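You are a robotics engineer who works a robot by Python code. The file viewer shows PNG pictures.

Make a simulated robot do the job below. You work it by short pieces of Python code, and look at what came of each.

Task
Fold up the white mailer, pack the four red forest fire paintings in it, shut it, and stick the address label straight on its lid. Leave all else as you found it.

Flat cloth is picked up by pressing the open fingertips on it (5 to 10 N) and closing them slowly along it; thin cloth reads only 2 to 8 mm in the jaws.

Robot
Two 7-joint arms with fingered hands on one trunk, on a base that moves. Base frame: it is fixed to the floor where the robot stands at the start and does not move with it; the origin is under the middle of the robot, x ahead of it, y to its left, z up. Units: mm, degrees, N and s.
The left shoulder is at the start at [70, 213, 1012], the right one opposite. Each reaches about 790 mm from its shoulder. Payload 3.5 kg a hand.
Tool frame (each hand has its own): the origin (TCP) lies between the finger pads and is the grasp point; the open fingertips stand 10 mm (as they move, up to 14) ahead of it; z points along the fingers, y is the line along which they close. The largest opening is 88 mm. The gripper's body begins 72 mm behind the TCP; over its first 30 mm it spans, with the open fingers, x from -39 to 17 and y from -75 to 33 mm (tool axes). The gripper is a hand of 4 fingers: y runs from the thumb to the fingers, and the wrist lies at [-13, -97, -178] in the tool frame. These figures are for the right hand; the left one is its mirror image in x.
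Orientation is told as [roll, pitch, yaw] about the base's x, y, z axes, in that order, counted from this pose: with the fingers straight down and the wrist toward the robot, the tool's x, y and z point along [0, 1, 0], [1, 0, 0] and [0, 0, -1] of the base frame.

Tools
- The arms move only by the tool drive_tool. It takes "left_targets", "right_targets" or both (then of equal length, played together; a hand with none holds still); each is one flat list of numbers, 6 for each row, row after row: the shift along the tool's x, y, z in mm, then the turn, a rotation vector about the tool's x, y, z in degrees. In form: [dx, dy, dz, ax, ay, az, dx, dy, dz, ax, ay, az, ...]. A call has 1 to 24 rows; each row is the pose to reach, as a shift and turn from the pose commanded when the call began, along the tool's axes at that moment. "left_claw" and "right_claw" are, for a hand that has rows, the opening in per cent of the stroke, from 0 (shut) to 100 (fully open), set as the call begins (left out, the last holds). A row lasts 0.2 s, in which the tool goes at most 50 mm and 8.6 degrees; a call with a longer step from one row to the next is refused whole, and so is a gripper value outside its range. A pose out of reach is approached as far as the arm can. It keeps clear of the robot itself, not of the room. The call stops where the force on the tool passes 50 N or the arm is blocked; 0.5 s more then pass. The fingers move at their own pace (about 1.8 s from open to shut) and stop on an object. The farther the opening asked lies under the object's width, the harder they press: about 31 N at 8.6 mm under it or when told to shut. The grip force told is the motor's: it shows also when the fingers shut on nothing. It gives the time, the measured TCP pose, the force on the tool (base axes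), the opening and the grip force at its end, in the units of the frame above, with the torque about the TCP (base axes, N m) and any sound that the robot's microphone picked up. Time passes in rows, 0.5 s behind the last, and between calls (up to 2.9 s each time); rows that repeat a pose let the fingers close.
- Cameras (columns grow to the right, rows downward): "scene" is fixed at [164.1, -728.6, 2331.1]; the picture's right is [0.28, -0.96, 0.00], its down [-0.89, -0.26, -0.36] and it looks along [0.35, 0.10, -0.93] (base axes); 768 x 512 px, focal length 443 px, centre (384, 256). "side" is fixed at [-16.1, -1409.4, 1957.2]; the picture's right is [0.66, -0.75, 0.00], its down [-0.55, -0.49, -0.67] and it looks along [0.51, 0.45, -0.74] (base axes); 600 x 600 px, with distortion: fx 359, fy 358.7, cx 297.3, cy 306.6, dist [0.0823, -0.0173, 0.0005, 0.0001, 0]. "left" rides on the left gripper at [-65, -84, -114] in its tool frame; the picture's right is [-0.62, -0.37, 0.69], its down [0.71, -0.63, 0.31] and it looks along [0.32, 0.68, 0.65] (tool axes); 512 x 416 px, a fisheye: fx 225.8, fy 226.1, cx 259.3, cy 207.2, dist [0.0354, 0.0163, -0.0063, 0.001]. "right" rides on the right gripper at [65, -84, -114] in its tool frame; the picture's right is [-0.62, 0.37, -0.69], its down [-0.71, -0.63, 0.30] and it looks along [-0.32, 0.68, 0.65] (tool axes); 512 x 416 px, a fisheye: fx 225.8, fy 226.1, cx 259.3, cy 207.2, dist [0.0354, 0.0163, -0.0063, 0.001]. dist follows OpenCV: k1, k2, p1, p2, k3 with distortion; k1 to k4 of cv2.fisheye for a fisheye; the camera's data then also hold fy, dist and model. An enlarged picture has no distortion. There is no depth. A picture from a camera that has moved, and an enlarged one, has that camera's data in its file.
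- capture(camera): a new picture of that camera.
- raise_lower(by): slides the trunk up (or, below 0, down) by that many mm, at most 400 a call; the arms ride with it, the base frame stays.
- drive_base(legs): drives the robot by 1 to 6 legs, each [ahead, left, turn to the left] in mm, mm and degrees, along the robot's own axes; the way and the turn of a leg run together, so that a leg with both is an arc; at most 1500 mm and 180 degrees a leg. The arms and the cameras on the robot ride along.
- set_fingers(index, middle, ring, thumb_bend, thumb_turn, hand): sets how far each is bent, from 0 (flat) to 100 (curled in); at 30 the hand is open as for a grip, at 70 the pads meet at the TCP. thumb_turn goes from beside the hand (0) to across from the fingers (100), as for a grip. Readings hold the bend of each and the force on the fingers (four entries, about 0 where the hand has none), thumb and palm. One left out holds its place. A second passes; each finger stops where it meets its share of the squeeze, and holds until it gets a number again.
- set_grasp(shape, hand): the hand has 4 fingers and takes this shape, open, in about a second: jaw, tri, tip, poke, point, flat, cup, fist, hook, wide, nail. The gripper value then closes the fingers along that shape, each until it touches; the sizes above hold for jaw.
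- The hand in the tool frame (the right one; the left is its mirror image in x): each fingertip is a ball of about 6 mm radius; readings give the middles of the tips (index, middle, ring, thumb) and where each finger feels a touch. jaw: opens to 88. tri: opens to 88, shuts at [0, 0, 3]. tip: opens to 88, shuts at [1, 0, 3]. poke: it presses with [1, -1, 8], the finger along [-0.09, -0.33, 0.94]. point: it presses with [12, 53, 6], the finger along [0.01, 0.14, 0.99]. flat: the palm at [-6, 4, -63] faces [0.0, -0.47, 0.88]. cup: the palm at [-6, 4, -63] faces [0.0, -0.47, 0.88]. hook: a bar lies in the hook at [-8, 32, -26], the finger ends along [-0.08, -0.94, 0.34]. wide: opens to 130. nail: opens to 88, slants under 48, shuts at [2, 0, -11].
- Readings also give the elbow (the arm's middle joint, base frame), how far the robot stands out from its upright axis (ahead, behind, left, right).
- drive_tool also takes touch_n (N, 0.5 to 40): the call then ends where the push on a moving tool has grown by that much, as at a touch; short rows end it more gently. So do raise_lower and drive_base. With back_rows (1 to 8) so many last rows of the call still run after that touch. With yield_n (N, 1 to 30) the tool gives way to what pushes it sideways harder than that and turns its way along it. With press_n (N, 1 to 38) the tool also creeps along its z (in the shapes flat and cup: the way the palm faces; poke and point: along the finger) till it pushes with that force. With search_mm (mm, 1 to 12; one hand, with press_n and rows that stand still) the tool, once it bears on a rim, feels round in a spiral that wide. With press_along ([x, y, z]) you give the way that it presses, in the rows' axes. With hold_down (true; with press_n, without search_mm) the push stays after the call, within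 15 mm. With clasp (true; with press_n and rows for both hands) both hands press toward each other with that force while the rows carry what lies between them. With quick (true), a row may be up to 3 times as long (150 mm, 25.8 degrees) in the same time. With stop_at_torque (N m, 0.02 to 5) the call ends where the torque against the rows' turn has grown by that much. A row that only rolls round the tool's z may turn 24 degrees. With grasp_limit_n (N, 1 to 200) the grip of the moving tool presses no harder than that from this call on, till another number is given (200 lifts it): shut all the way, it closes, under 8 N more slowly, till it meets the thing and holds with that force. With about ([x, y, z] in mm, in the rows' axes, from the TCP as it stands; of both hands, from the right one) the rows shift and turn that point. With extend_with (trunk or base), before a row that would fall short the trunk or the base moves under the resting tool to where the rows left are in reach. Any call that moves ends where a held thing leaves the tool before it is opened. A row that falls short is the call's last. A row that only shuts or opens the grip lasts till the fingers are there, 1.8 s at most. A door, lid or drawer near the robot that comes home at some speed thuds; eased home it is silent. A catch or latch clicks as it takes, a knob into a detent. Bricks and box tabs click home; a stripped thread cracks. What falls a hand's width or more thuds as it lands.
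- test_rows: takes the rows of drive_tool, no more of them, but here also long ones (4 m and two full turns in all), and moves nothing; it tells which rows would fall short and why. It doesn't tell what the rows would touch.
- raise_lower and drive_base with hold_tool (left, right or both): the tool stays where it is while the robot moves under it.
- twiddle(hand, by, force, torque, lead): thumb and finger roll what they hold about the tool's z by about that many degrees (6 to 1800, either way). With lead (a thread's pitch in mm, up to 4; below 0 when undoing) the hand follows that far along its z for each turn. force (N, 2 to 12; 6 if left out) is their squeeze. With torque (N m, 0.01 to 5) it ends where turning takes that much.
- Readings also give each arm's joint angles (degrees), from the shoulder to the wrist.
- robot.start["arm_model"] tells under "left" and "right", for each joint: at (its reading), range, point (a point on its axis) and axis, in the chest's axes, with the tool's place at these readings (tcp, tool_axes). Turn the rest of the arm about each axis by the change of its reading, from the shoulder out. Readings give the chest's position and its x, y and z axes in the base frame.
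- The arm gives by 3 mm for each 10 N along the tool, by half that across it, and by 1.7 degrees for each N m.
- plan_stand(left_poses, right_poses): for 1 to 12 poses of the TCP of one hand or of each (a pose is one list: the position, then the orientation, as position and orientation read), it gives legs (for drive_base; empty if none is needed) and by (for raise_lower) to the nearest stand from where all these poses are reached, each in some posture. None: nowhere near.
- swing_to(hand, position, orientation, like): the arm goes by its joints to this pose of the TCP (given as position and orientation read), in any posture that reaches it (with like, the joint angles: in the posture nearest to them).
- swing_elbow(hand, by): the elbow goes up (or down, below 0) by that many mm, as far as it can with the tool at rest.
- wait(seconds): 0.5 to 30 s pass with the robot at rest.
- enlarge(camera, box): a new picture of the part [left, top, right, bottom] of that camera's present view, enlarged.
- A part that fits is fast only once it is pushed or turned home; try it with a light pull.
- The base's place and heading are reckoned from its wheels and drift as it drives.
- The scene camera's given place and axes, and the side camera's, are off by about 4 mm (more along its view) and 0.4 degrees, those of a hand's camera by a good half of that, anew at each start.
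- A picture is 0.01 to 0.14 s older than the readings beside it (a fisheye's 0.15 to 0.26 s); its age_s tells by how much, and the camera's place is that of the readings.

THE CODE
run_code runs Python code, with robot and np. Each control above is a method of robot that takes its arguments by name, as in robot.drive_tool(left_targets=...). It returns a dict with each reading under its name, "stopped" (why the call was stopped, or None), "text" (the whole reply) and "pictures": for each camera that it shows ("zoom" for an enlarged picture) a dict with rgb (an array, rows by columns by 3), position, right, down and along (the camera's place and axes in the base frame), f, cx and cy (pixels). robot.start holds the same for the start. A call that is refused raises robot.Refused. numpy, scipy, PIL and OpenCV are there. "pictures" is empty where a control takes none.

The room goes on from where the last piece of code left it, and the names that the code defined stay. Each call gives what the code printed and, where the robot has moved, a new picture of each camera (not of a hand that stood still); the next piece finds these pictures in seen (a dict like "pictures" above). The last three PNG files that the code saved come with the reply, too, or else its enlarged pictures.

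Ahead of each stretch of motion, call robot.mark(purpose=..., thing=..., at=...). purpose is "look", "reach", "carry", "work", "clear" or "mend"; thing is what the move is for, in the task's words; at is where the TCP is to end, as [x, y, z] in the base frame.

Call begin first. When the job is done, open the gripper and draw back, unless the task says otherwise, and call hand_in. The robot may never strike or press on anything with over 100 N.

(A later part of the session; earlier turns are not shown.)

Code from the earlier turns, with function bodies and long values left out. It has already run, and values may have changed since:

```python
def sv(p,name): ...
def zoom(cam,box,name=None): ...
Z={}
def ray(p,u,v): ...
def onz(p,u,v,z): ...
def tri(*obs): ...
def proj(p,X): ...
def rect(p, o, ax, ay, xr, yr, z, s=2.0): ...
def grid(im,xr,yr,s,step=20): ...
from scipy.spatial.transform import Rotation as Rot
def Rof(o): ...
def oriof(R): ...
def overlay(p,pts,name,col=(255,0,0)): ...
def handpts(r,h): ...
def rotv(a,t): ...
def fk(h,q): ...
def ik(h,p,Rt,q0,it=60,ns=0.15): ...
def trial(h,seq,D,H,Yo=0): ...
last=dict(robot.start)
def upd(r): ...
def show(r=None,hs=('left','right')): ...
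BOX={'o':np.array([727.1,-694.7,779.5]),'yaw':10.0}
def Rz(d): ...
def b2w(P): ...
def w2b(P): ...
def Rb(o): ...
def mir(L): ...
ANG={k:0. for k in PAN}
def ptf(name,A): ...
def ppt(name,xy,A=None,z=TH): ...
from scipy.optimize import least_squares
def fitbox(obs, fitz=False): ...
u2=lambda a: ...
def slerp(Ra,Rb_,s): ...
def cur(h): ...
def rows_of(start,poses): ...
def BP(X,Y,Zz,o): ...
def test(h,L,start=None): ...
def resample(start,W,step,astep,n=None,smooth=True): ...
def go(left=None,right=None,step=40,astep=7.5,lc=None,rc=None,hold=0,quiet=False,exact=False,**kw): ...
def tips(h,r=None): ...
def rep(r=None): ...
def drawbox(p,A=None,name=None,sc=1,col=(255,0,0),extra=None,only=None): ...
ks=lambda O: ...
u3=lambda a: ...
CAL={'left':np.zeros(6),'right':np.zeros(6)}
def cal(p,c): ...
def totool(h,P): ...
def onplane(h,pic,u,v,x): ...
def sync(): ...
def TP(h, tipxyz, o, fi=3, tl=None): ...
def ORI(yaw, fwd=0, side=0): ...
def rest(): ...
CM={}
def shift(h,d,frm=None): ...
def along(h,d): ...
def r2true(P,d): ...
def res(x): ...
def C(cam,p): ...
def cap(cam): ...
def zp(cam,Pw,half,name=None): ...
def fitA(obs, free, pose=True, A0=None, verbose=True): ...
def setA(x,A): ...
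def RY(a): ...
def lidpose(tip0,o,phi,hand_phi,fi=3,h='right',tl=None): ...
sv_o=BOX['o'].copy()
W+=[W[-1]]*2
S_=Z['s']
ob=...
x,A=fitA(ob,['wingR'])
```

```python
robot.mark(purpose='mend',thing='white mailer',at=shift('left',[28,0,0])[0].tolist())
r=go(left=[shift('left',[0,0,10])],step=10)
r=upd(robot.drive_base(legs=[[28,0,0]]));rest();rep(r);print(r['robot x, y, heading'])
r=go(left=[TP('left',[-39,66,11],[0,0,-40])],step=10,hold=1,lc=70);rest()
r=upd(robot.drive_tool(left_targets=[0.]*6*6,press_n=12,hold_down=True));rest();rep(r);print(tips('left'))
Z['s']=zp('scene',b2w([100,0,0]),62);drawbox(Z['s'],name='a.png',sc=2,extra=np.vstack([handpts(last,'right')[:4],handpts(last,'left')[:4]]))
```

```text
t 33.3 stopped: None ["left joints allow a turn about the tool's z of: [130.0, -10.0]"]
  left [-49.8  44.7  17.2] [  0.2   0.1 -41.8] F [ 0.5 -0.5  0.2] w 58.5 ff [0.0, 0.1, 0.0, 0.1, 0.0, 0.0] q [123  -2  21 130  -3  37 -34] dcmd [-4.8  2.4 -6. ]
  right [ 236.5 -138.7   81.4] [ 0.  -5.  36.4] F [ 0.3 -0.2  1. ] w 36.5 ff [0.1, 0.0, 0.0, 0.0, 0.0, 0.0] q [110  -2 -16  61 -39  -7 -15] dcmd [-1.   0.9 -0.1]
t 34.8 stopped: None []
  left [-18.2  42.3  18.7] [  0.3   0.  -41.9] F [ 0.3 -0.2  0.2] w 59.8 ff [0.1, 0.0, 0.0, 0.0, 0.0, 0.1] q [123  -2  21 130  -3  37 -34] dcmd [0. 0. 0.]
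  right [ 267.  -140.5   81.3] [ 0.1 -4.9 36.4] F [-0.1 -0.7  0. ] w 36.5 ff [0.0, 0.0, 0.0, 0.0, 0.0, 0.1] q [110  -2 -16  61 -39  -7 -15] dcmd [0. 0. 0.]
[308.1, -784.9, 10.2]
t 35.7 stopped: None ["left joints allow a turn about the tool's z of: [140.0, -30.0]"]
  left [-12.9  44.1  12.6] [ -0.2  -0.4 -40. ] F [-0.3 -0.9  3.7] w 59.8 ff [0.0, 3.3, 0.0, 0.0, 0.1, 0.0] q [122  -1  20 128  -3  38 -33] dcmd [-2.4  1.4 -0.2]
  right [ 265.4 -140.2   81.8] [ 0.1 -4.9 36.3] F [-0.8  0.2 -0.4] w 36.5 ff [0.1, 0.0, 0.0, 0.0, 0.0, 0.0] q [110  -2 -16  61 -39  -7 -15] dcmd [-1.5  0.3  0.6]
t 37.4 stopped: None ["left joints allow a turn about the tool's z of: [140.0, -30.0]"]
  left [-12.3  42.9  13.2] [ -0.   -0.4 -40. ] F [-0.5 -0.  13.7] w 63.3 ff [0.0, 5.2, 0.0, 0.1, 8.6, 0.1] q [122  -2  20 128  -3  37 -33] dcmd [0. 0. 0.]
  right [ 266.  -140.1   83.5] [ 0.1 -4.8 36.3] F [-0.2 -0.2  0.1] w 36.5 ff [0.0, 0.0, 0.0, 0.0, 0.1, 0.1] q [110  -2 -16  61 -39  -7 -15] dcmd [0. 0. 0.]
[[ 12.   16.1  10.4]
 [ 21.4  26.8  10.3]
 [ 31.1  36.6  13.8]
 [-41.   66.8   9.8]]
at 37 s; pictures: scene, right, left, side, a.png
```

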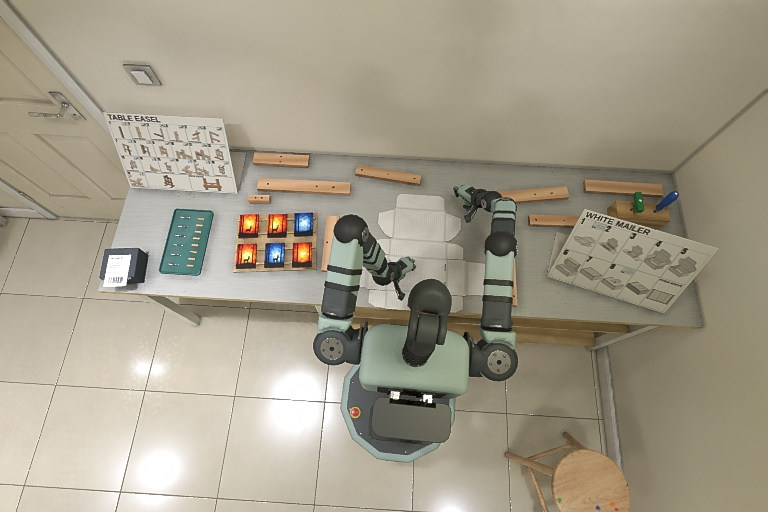

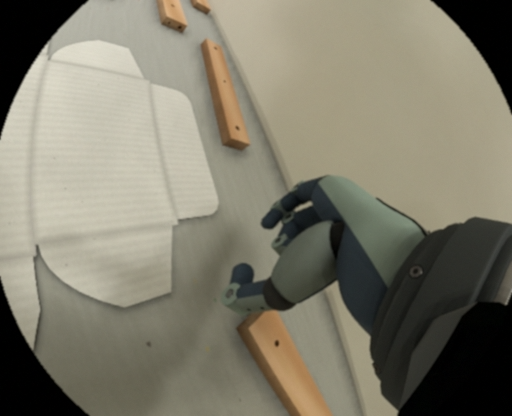

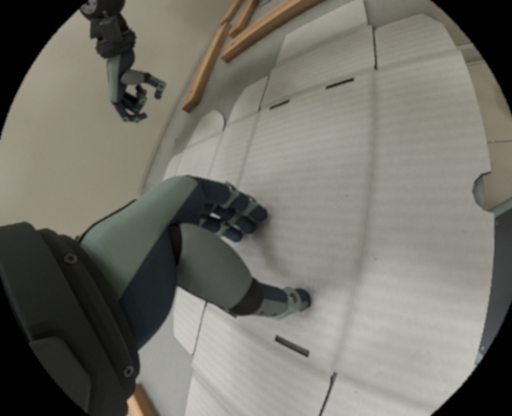

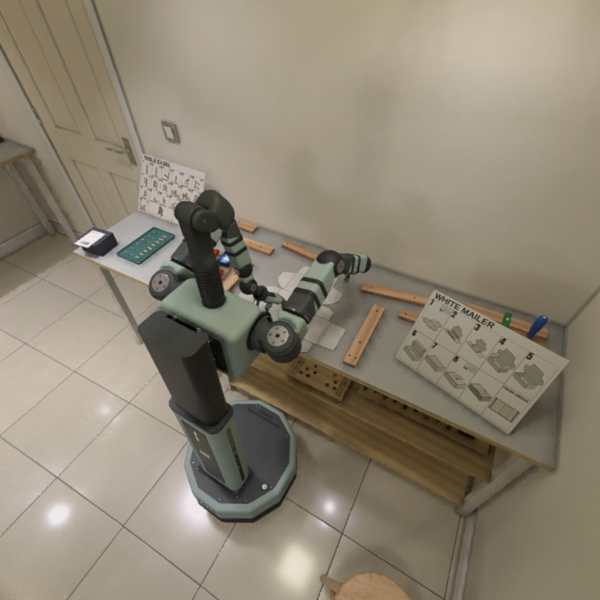

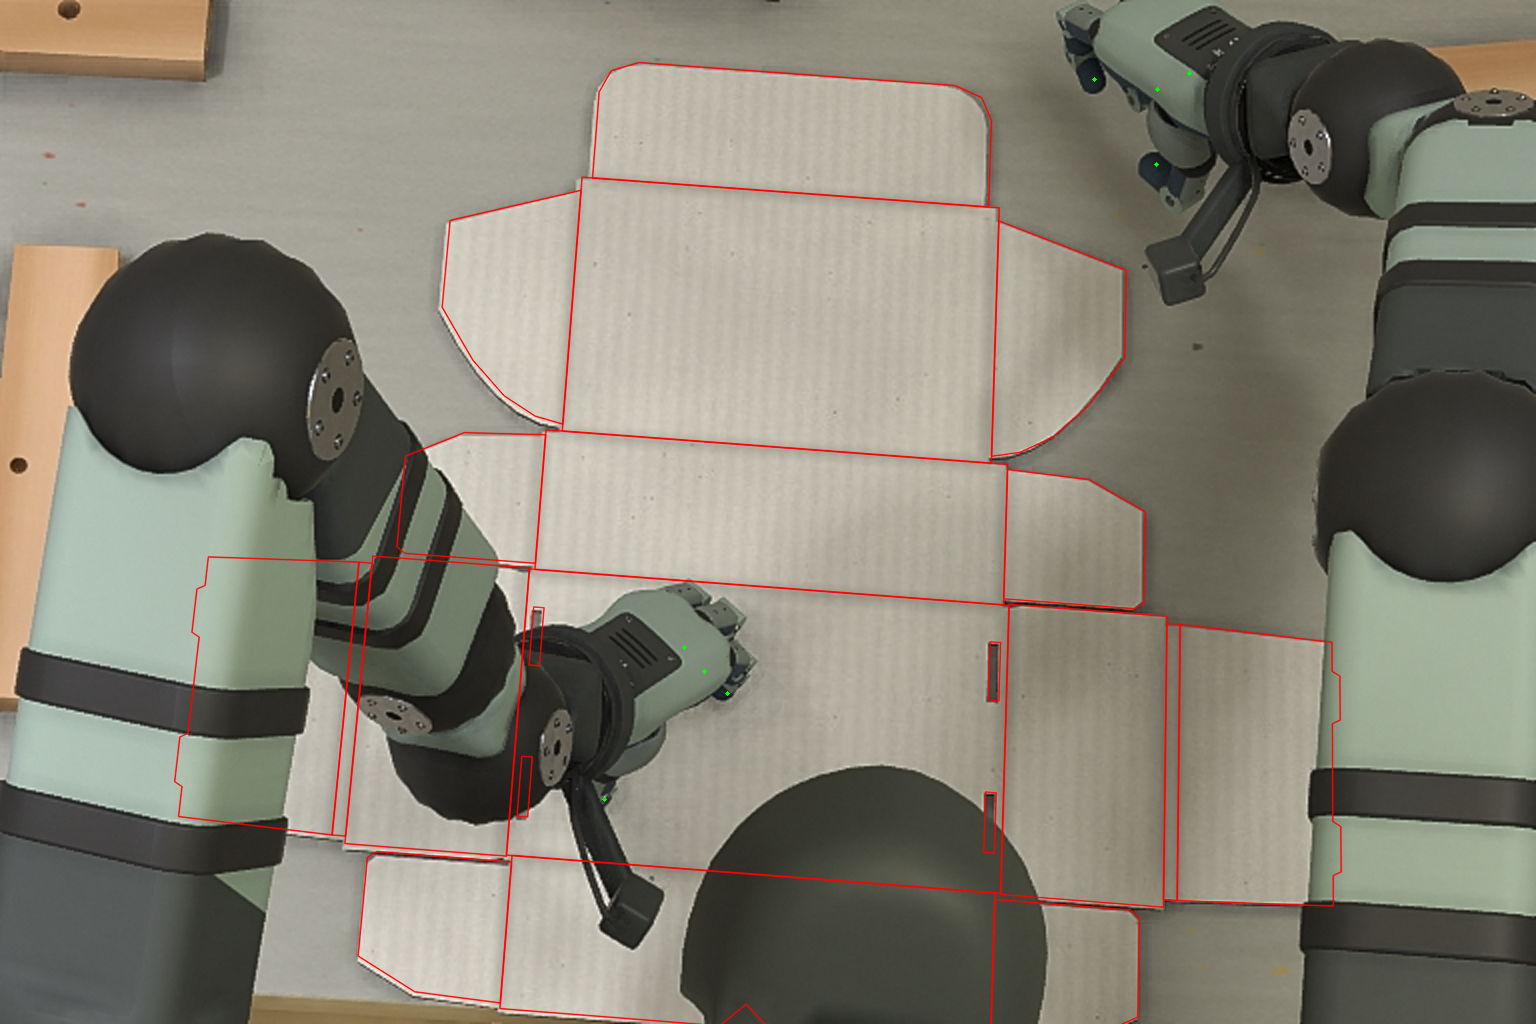

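```python
o1=ORI(42,5)
robot.mark(purpose='reach',thing='white mailer',at=TP('right',[284,-104,7],o1)[0].tolist())
r=upd(robot.set_fingers(index=93,hand='right'));print(last['right_fingertips'],last['right_bend'])
test('right',[TP('right',[284,-104,5],o1),TP('right',[284,-94,5],o1)]+[lidpose([284,-95,7],o1,a,a*.9) for a in (20,40,65)])
r=go(right=[TP('right',[284,-105,16],o1)]);rest()
print(tips('right'))
Z['a']=zp('right',b2w([280,-100,5]),70);drawbox(Z['a'],name='a.png',extra=handpts(last,'right')[:4],sc=1.5)
Z['b']=zp('left',b2w([284,-90,20]),30,'b.png')
```

```text
[[4.1, -11.9, -37.7], [-7.8, -2.7, -38.7], [-21.3, -5.3, -45.8], [0.6, -25.1, -11.9]] [93.0, 93.0, 95.0, 41.0, 100.0]
right every row is in reach
t 41.2 stopped: None ["right joints allow a turn about the tool's z of: [0.0, 0.0]"]
  left [-12.9  44.1  12.2] [ -0.1  -0.5 -39.8] F [-1.5  1.8 13.5] w 61.5 ff [0.0, 7.0, 0.1, 0.1, 6.8, 0.1] q [122  -2  20 128  -3  37 -33] dcmd [-0.6  1.2 -1. ]
  right [304.9 -86.8   3.6] [-0.1 -5.1 42. ] F [ 0.4 -0.2  1.4] w 14.3 ff [0.1, 0.1, 0.0, 0.1, 0.0, 0.0] q [ 78   0  23  12 -13 -38 -43] dcmd [ 1.2  1.2 -2.7]
[[ 292.3  -95.    39.6]
 [ 307.   -97.8   41.4]
 [ 313.7 -109.9   48.3]
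 [ 286.6 -105.    12.8]]
at 41 s; pictures: scene, right, side, a.png, b.png
```

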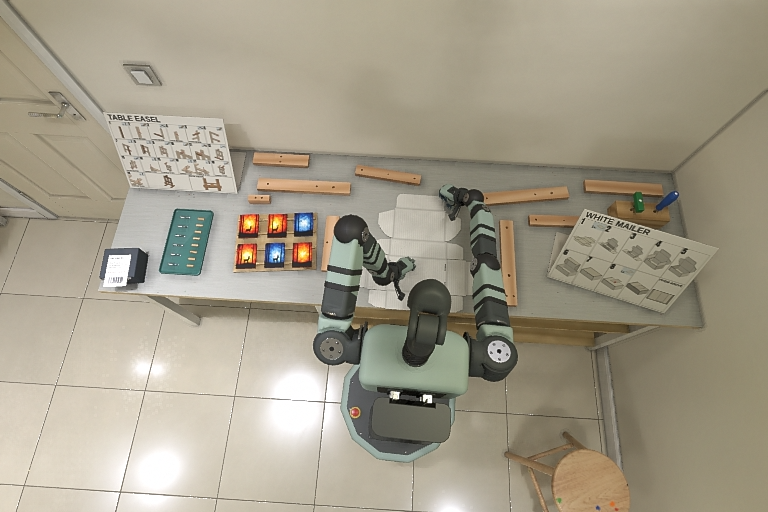

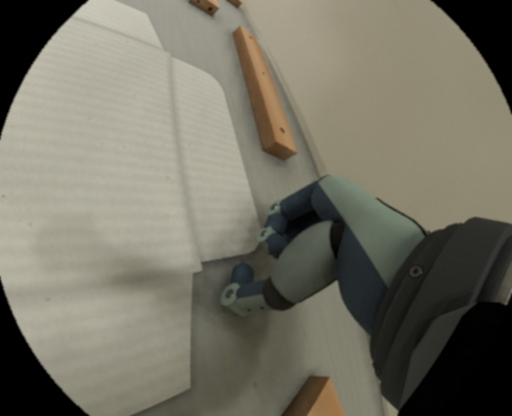

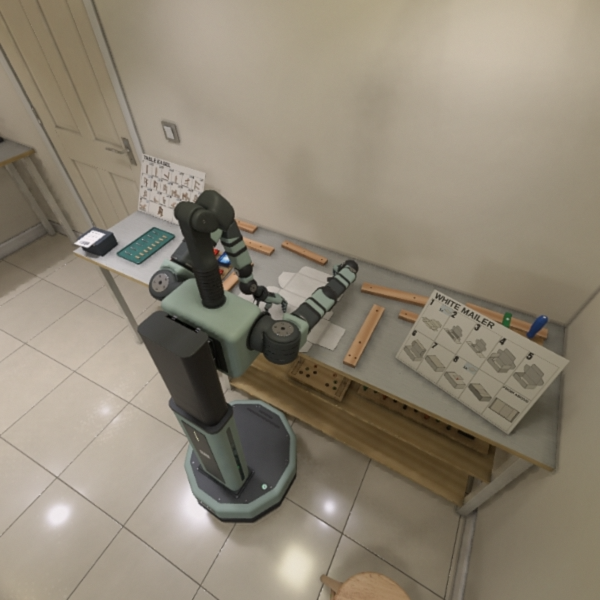

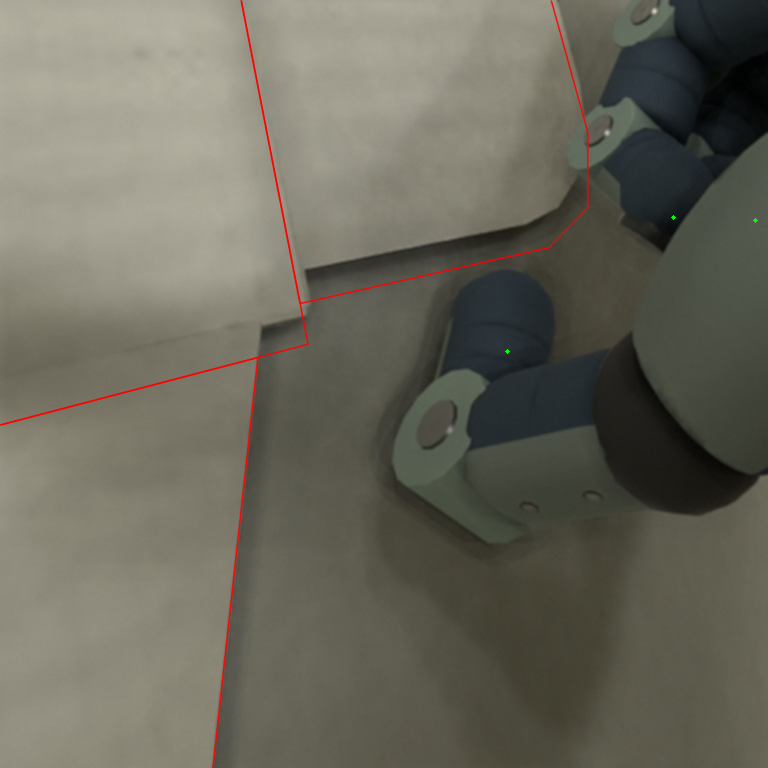

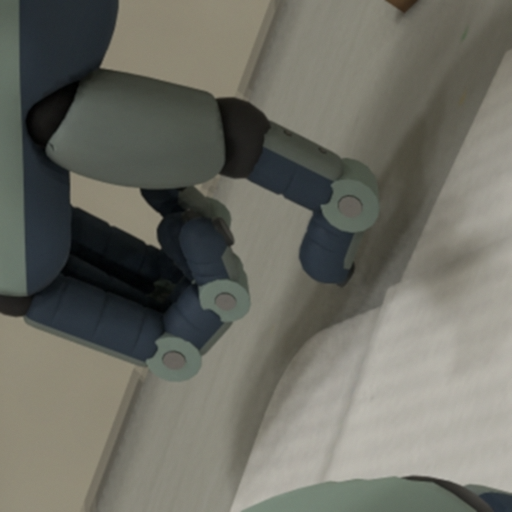

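```python
print(r['pictures'].keys())
for h in r['pictures']:
    if h in ('left','right'):
        p=r['pictures'][h];R=Rof(r[h+'_orientation']);t=np.array(r[h+'_position'])
        with np.printoptions(precision=3): print(h,R.T@(p['position']-t),'\n',R.T@np.array([p['right'],p['down'],p['along']],float).T,'\n',CM[h][1])
for i in range(3):
    p=robot.capture(camera='right')['pictures']['right'];z=zoom('right',[200,200,300,300])
    with np.printoptions(precision=4): print(p['position'],p['along'],z['position'],z['along'],z['f'],z['cx'],z['cy'])
print(r['right_position'],last['right_position'])
```

```text
dict_keys([])
[ 918.2 -786.5  908.8] [ 0.7045  0.3957 -0.5891] [ 918.2 -786.5  908.8] [ 0.7045  0.3957 -0.5891] 1079.4 305.1 35.0
[ 918.2 -786.5  908.8] [ 0.7045  0.3957 -0.5891] [ 918.2 -786.5  908.8] [ 0.7045  0.3957 -0.5891] 1079.4 305.1 35.0
[ 918.2 -786.5  908.8] [ 0.7045  0.3957 -0.5891] [ 918.2 -786.5  908.8] [ 0.7045  0.3957 -0.5891] 1079.4 305.1 35.0
[1026.7, -752.0, 803.4] [1028.3163965326282, -752.9093648701198, 802.8876851058374]
at 41 s; pictures: 149_zoom.png, 151_zoom.png, 153_zoom.png
```

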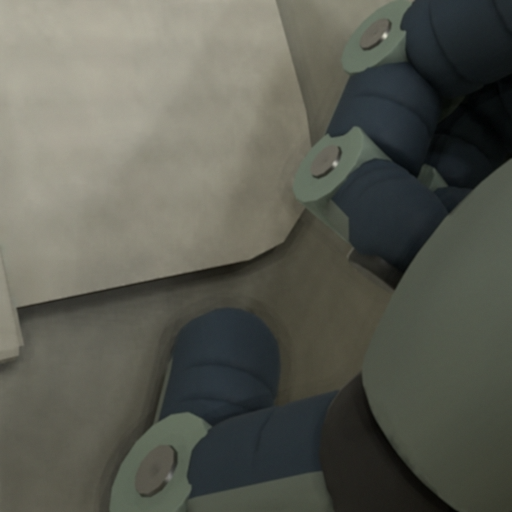

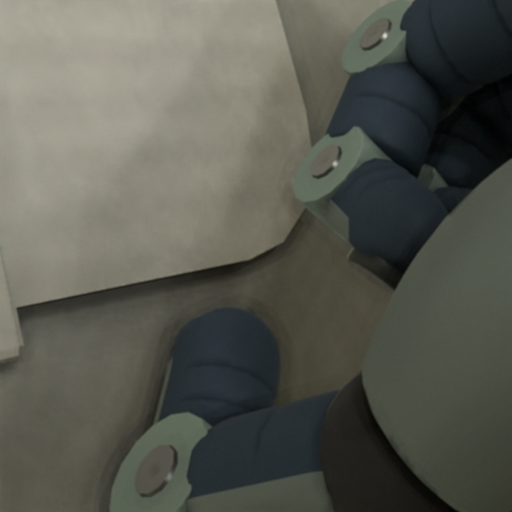

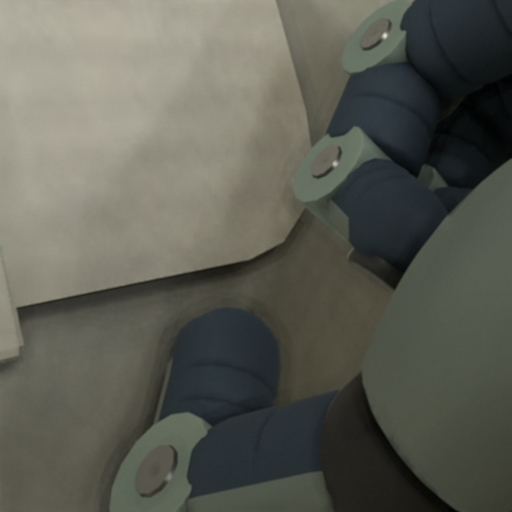

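```python
CM['right']=(np.array([65.,-84,-114]),CM['right'][1]);CM['left']=(np.array([-65.,-84,-114]),CM['left'][1])
def toolcam(h,p):
    q=dict(p);q['position']=CM[h][0];q['right'],q['down'],q['along']=CM[h][1].T;return q
TO={'right':[(z,224,362,[0.6,-25.1,-11.9]),(Z['n4'],165,335,[0.7,23.2,-10.4]),(Z['t2'],305,148,[0.2,-23.9,-11.6])],
'left':[(Z['l3'],u3(u),u3(v),t) for u,v,t in ((912,897,[0.2,-37.9,3.0]),(779,639,[-4.8,36.9,2.8]),(746,677,[9.6,36.2,2.8]),(706,705,[23,37.3,-0.3]))]}
for h in TO:
    f=lambda c:np.r_[np.concatenate([(proj(cal(toolcam(h,p),c),t)[0]-[u,v])*140/p['f'] for p,u,v,t in TO[h]])/.7,c[:3]/2.2,c[3:]/.25]
    s=least_squares(f,np.zeros(6));print(h,np.round(s.x,2).tolist(),s.fun);CAL[h]=s.x
rest();print(tips('right')[3],tips('left'))
t=tips('right')[3]
r=go(right=[shift('right',[-2,0,-11])],step=2,touch_n=2.5);rest();print(tips('right')[3])
Z['a']=zp('right',b2w([280,-100,5]),70);drawbox(Z['a'],name='a.png',extra=handpts(last,'right')[:4],sc=1.5)
```

```text
right [0.14, 0.19, -1.3, 0.03, -0.02, -0.04] [ 0.2  1.2 -0.5 -1.1  0.2 -0.3  0.1  0.1 -0.6  0.1 -0.1 -0.2]
left [-2.03, -1.17, 2.61, 0.09, 0.06, 0.12] [-1.8  0.1  0.5 -0.5  0.6  0.   0.8  0.1 -0.9 -0.5  1.2  0.3  0.2  0.5]
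[ 285.3 -102.4   12.6] [[ 13.   18.5  10.4]
 [ 22.8  28.8   9.9]
 [ 32.   39.   13.8]
 [-40.6  69.    9.4]]
t 43.0 stopped: stopped in row 6 (right hand): the force on the tool changed by as much as was asked; the commanded pose now lies on the row's line, as far along as the tool got ["right joints allow a turn about the tool's z of: [0.0, 0.0]", "stopped in row 6 (right hand): the force on the tool changed by as much as was asked; the commanded pose now lies on the row's line, as far along as the tool got"]
  left [-12.6  43.9  12.7] [ -0.1  -0.9 -39.9] F [-2.5  1.9 11.2] w 59.2 ff [0.1, 11.7, 0.0, 0.0, 0.0, 0.0] q [122  -2  20 128  -3  38 -33] dcmd [-1.2 -1.4 -0.4]
  right [304.  -86.9  -3.2] [-0.3 -5.1 42. ] F [-0.2  0.4  0.3] w 13.8 ff [0.1, 0.0, 0.0, 0.0, 0.1, 0.1] q [ 78   0  29  12  -7 -38 -50] dcmd [0. 0. 0.]
[ 286.4 -101.8    6.9]
at 43 s; pictures: scene, right, side, a.png
```

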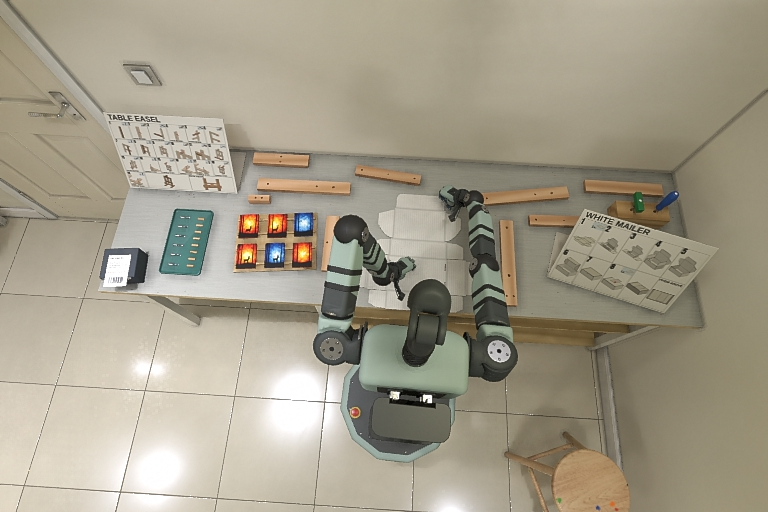

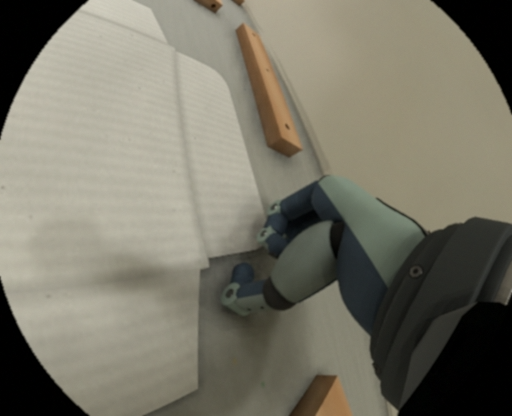

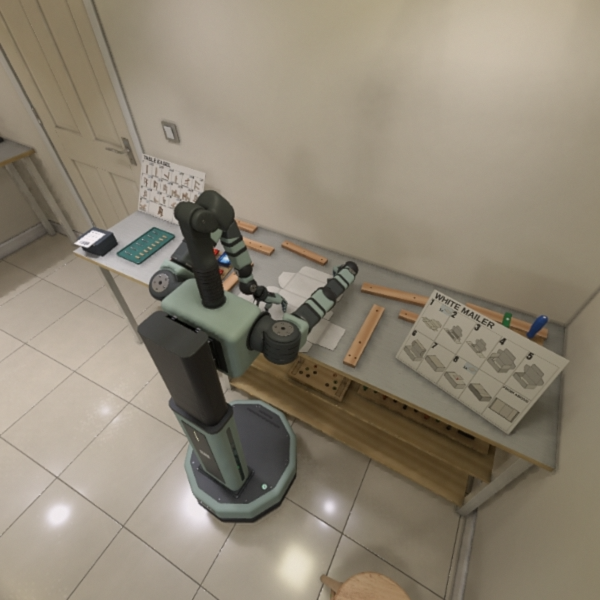

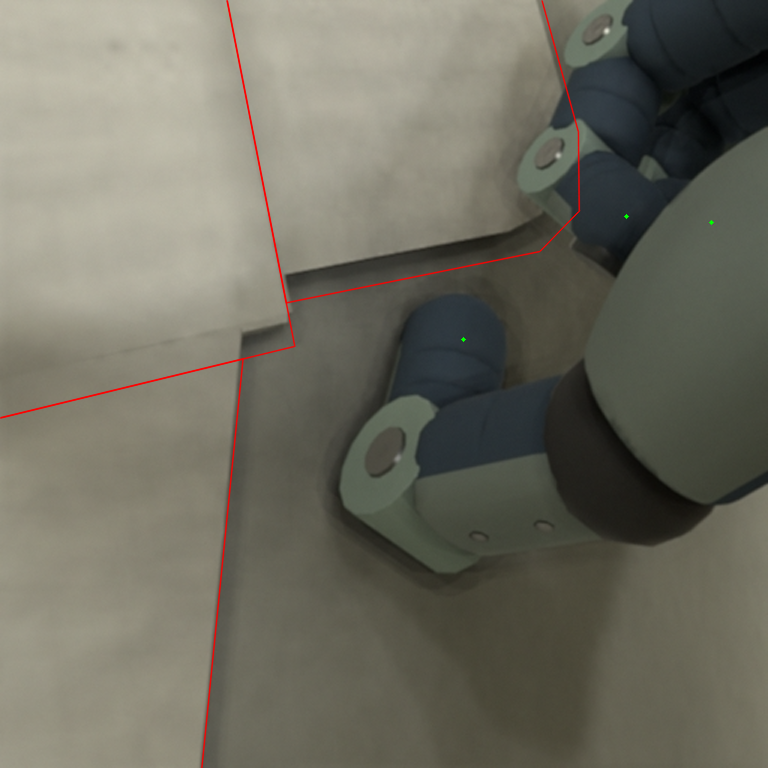

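```python
robot.mark(purpose='work',thing='white mailer',at=shift('right',[0,10,20])[0].tolist())
dy=10.5
r=go(right=[shift('right',[0,0,0])]*2+[shift('right',[0,dy*k/7,0]) for k in range(1,8)]+[shift('right',[0,dy,0])],exact=True,press_n=2.5,press_along=along('right',[0,0,-1]))
rest();print(tips('right')[3])
Z['a']=zp('right',b2w([280,-100,5]),70,'a.png')
r=go(right=[shift('right',[-z*z/440,0,z]) for z in (1,2,3.5,5,7,9,12,15,18,22,26,30,30)],exact=True,press_n=2.8,press_along=along('right',[0,1,0]))
rest();print(tips('right')[3])
Z['b']=zp('left',b2w([284,-90,40]),30,'b.png')
Z['s']=zp('scene',b2w([100,0,0]),62);drawbox(Z['s'],{'back':8},name='c.png',sc=2,extra=np.vstack([handpts(last,'right')[:4],handpts(last,'left')[:4]]))
```

```text
t 45.4 stopped: None ["right joints allow a turn about the tool's z of: [0.0, 0.0]"]
  left [-12.7  43.9  12.4] [  0.   -0.4 -40. ] F [-0.6  1.2 12.1] w 62.2 ff [0.1, 7.8, 0.0, 0.1, 4.1, 0.0] q [122  -2  21 128  -2  37 -32] dcmd [-1.8 -1.2  0.8]
  right [303.9 -78.1  -1.7] [-0.1 -5.  42.1] F [-1.6 -2.5  3.1] w 14.7 ff [0.0, 0.0, 0.0, 0.0, 4.6, 0.0] q [ 78  -1  33  11  -2 -38 -56] dcmd [0. 0. 0.]
[285.1 -95.    6.3]
t 48.5 stopped: None ["right joints allow a turn about the tool's z of: [0.0, 0.0]"]
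  left [-11.9  42.3  13.5] [ -0.1  -0.5 -39.8] F [-1.9  0.8 11.5] w 62.6 ff [0.0, 9.7, 0.0, 0.1, 0.8, 0.0] q [121  -2  20 127  -3  38 -33] dcmd [ 0.4 -0.9  0.8]
  right [301.  -70.2  24.7] [-0.2 -5.1 42.1] F [-0.4  0.2 -0.5] w 14.7 ff [0.0, 0.1, 0.1, 0.0, 0.0, 0.1] q [ 88   3  31  32  -3 -29 -53] dcmd [0. 0. 0.]
[281.6 -84.8  35.8]
at 48 s; pictures: scene, right, left, side, a.png, b.png, c.png
```

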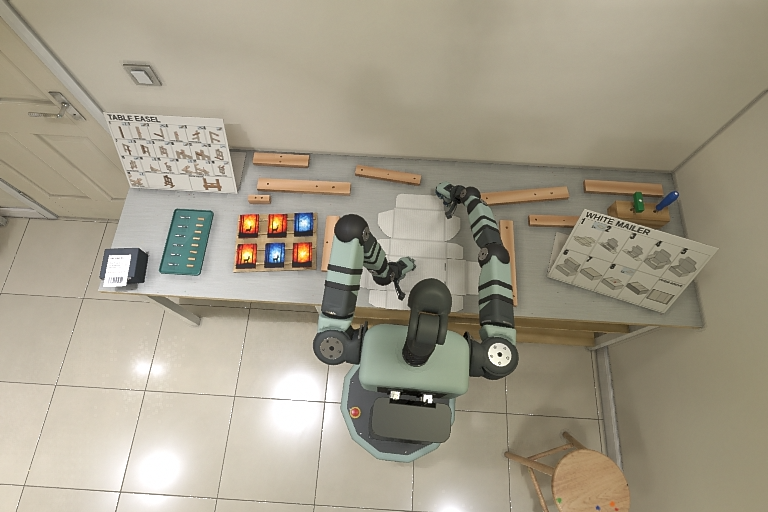

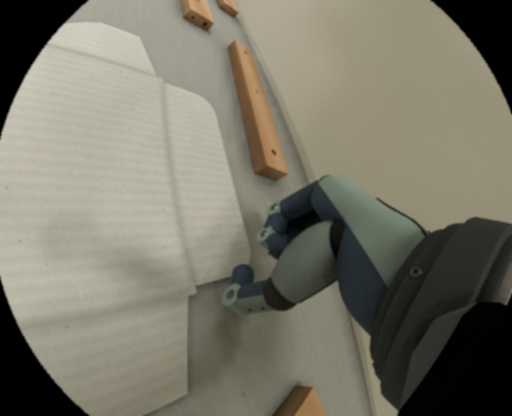

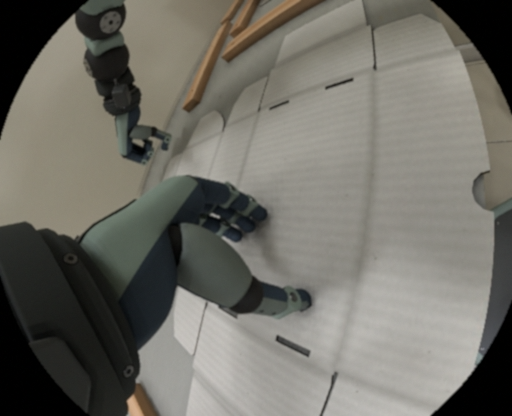

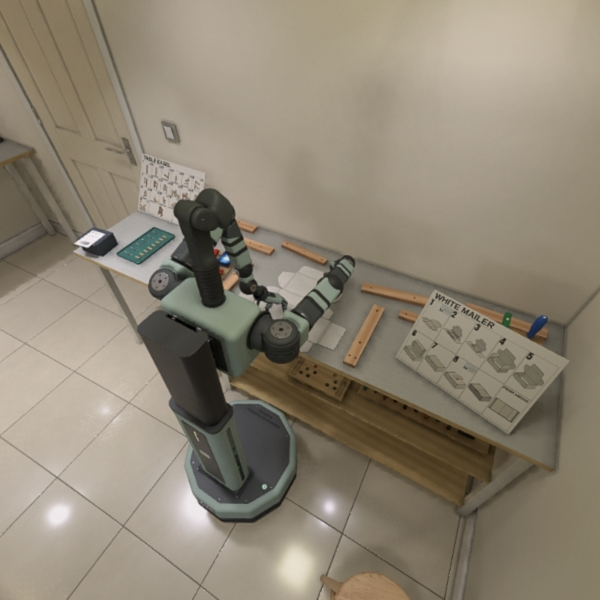

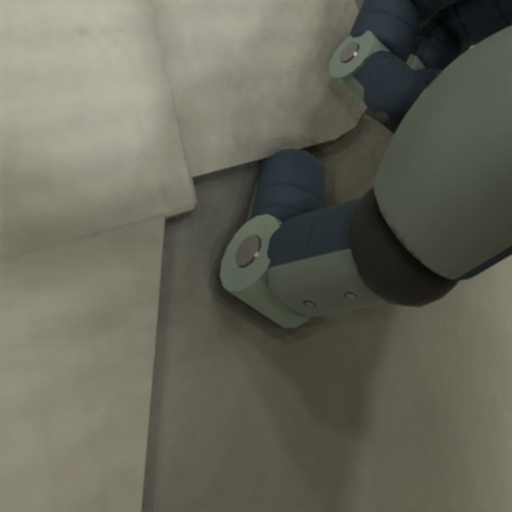

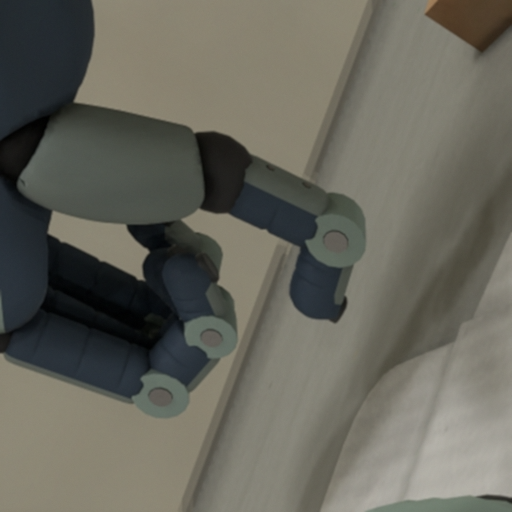

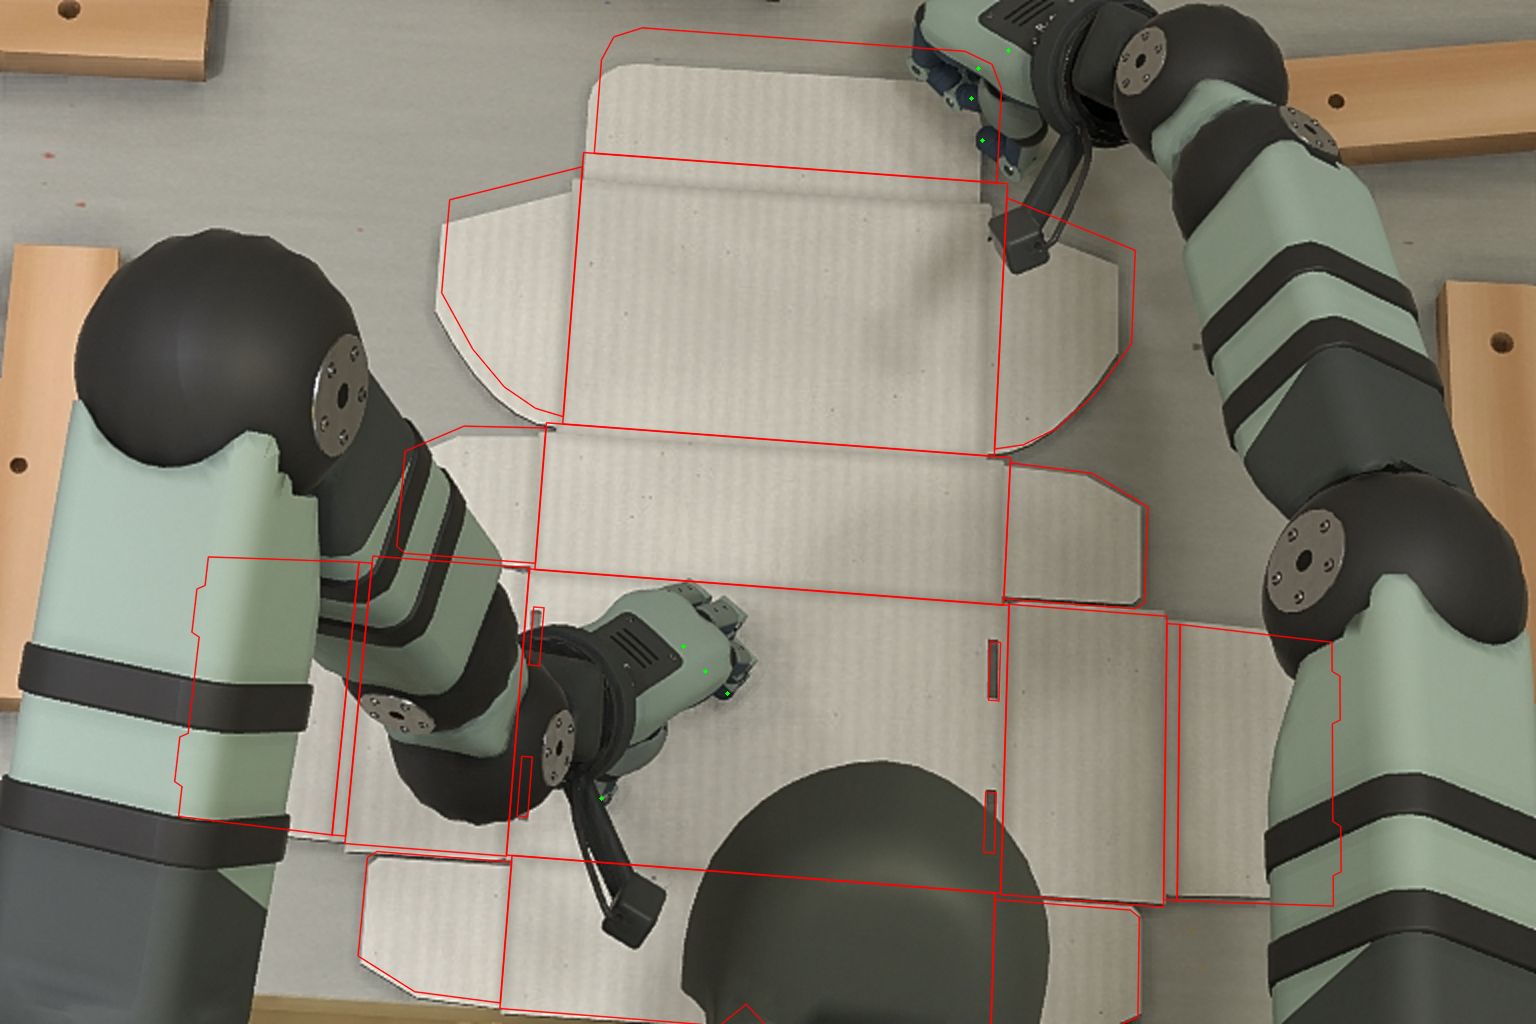

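```python
S_=Z['s']
ob=[(S_,u2(u),u2(v),pn,xy) for u,v,pn,xy in [(993,669,'bottom',(35.7,-103.3)),(1119,264,'wingR',(241.5,-159.5)),(573,179,'lid',(269.5,99)),(442,225,'wingL',(241.5,159.5)),(1141,507,'beR',(119,-170)),(1164,903,'outR',(-68.5,-180.5)),(346,850,'outL',(-68.5,180.5))]]
x,A=fitA(ob,[]);setA(x,A);ANG['wingR']=0
robot.mark(purpose='mend',thing='white mailer',at=TP('right',[278,-101,7],o1)[0].tolist())
r=upd(robot.drive_tool(left_targets=[0.]*6*7,press_n=32,hold_down=True));rest();rep(r);print(tips('left'))
r=go(right=[TP('right',[278,-101,24],o1),TP('right',[278,-101,13],o1)]);rest();print(tips('right')[3])
Z['a']=zp('right',b2w([280,-100,5]),70);drawbox(Z['a'],name='a.png',extra=handpts(last,'right')[:4],sc=1.5)
```

```text
pose [ 710.3 -725.5   11.9] angles {} 
res [-0.1 -0.2 -0.3  0.8  0.1  0.2 -0.1 -0.3 -0.   0.1  0.4 -0.4 -0.1 -0.2]
t 50.4 stopped: None ["left joints allow a turn about the tool's z of: [140.0, -40.0]"]
  left [-8.4 42.9 11.4] [  0.2  -0.7 -40.9] F [-0.8  2.8 31.2] w 60.6 ff [0.0, 17.2, 0.0, 0.0, 14.2, 0.1] q [121  -2  20 127  -3  37 -33] dcmd [0. 0. 0.]
  right [299.6 -72.3  27.5] [-0.2 -5.1 41.3] F [ 0.1 -0.3 -0.4] w 14.7 ff [0.1, 0.0, 0.0, 0.1, 0.0, 0.0] q [ 88   3  31  31  -3 -29 -53] dcmd [0. 0. 0.]
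[[ 16.4  14.7   8.9]
 [ 25.3  26.1   8.9]
 [ 34.9  35.9  12.3]
 [-36.9  69.1   9.2]]
t 51.1 stopped: None ["right joints allow a turn about the tool's z of: [70.0, 0.0]"]
  left [-9.8 43.3 13.5] [  0.1  -0.7 -40.8] F [-1.4  3.9 32.4] w 61.9 ff [0.0, 17.6, 0.1, 0.0, 14.8, 0.0] q [121  -2  20 127  -3  38 -33] dcmd [-1.5  0.4  2.1]
  right [298.2 -88.1   2.3] [-0.1 -5.2 41.9] F [ 0.5 -0.2  0.3] w 14.7 ff [0.0, 0.0, 0.1, 0.0, 0.0, 0.0] q [ 83   3  31  24  -5 -32 -54] dcmd [-0.2 -3.  -0.9]
[ 277.2 -102.4   11.3]
at 51 s; pictures: scene, right, side, a.png
```

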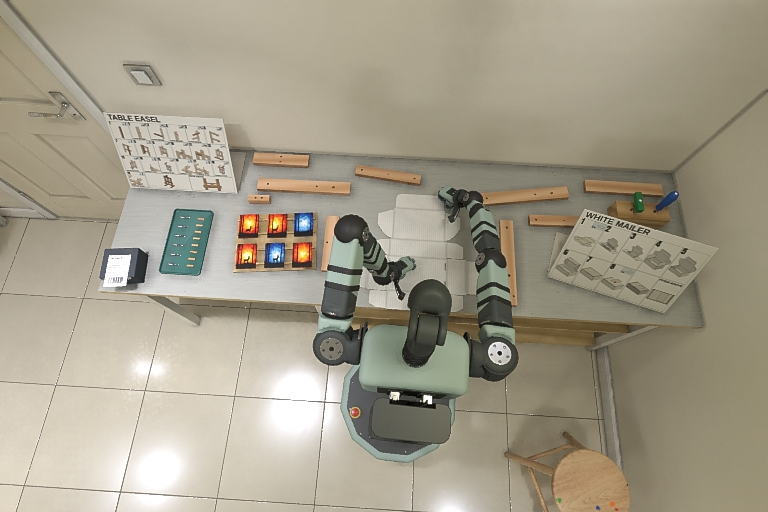

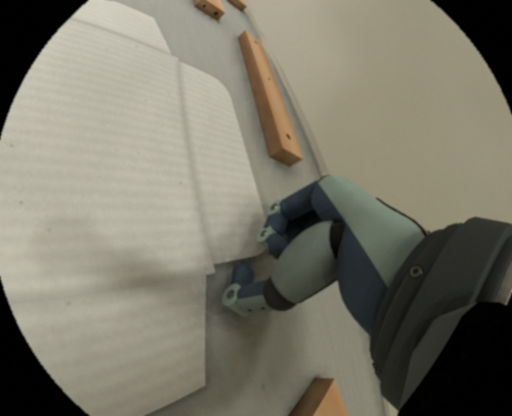

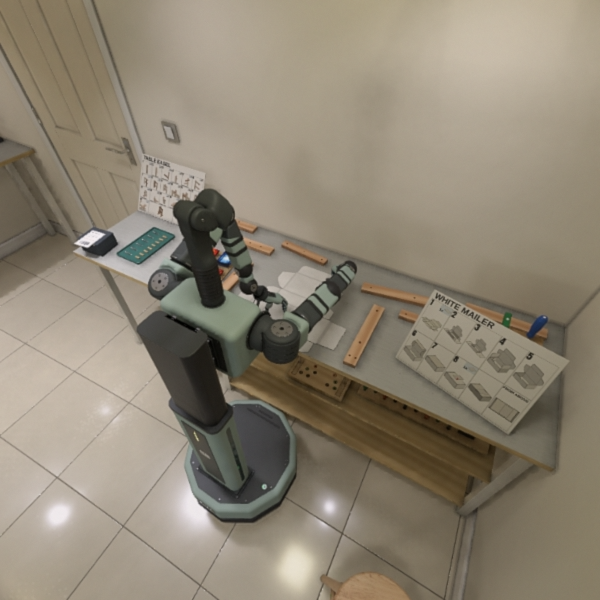

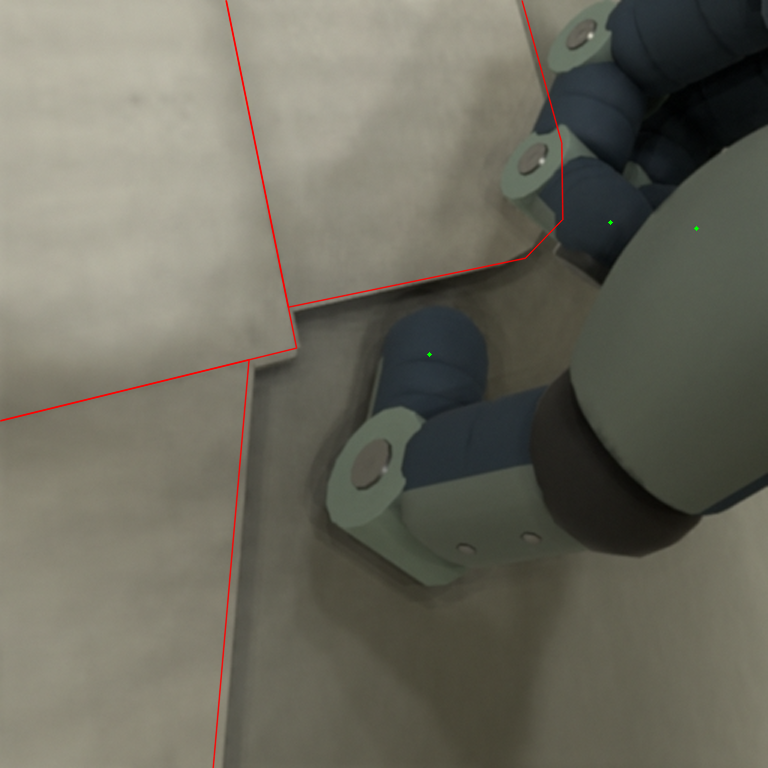

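```python
r=go(right=[shift('right',[0,0,-8])],step=2,touch_n=2.5);rest();print(tips('right')[3])
dy=-93.0-tips('right')[3][1]
r=go(right=[shift('right',[0,0,0])]*3+[shift('right',[0,dy*k/7,0]) for k in range(1,8)]+[shift('right',[0,dy,0])]*2,exact=True,press_n=4,press_along=along('right',[0,0,-1]))
rest();print(tips('right')[3],last['right_fingertips'][3])
Z['a']=zp('right',b2w([278,-96,5]),35);drawbox(Z['a'],name='a.png',extra=handpts(last,'right')[:4],sc=1.5)
Z['b']=zp('left',b2w([278,-96,5]),14,'b.png')
Z['c']=zp('side',b2w([278,-96,5]),12,'c.png')
```

```text
t 52.4 stopped: stopped in row 4 (right hand): the force on the tool changed by as much as was asked; the commanded pose now lies on the row's line, as far along as the tool got ["right joints allow a turn about the tool's z of: [70.0, 0.0]", "stopped in row 4 (right hand): the force on the tool changed by as much as was asked; the commanded pose now lies on the row's line, as far along as the tool got"]
  left [-9.  43.8 13.1] [  0.1  -0.6 -41.1] F [-1.5  4.  32.8] w 61.1 ff [0.0, 17.3, 0.1, 0.1, 15.3, 0.1] q [121  -2  20 127  -3  37 -34] dcmd [-0.4  0.8  1.4]
  right [296.1 -86.3  -1.9] [-0.3 -5.1 41.8] F [ 0.1  0.2 -0.5] w 14.5 ff [0.0, 0.0, 0.0, 0.0, 0.3, 0.0] q [ 81   2  31  20  -5 -33 -54] dcmd [0. 0. 0.]
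[ 277.9 -100.3    7.6]
t 55.3 stopped: None ["right joints allow a turn about the tool's z of: [0.0, 0.0]"]
  left [-9.1 43.7 13.3] [  0.   -0.7 -41.2] F [-2.6  4.8 30.5] w 61.1 ff [0.0, 16.7, 0.0, 0.0, 14.0, 0.1] q [121  -2  20 127  -4  37 -34] dcmd [-0.7 -0.6  0.1]
  right [297.3 -79.3  -3.6] [-0.3 -5.  41.8] F [-0.6 -1.8  4.1] w 14.2 ff [0.0, 0.0, 0.0, 0.0, 4.5, 0.1] q [ 79   0  32  15  -4 -36 -54] dcmd [0. 0. 0.]
[278.4 -94.8   8.2] [0.5, -24.8, -12.7]
at 55 s; pictures: scene, right, side, a.png, b.png, c.png
```

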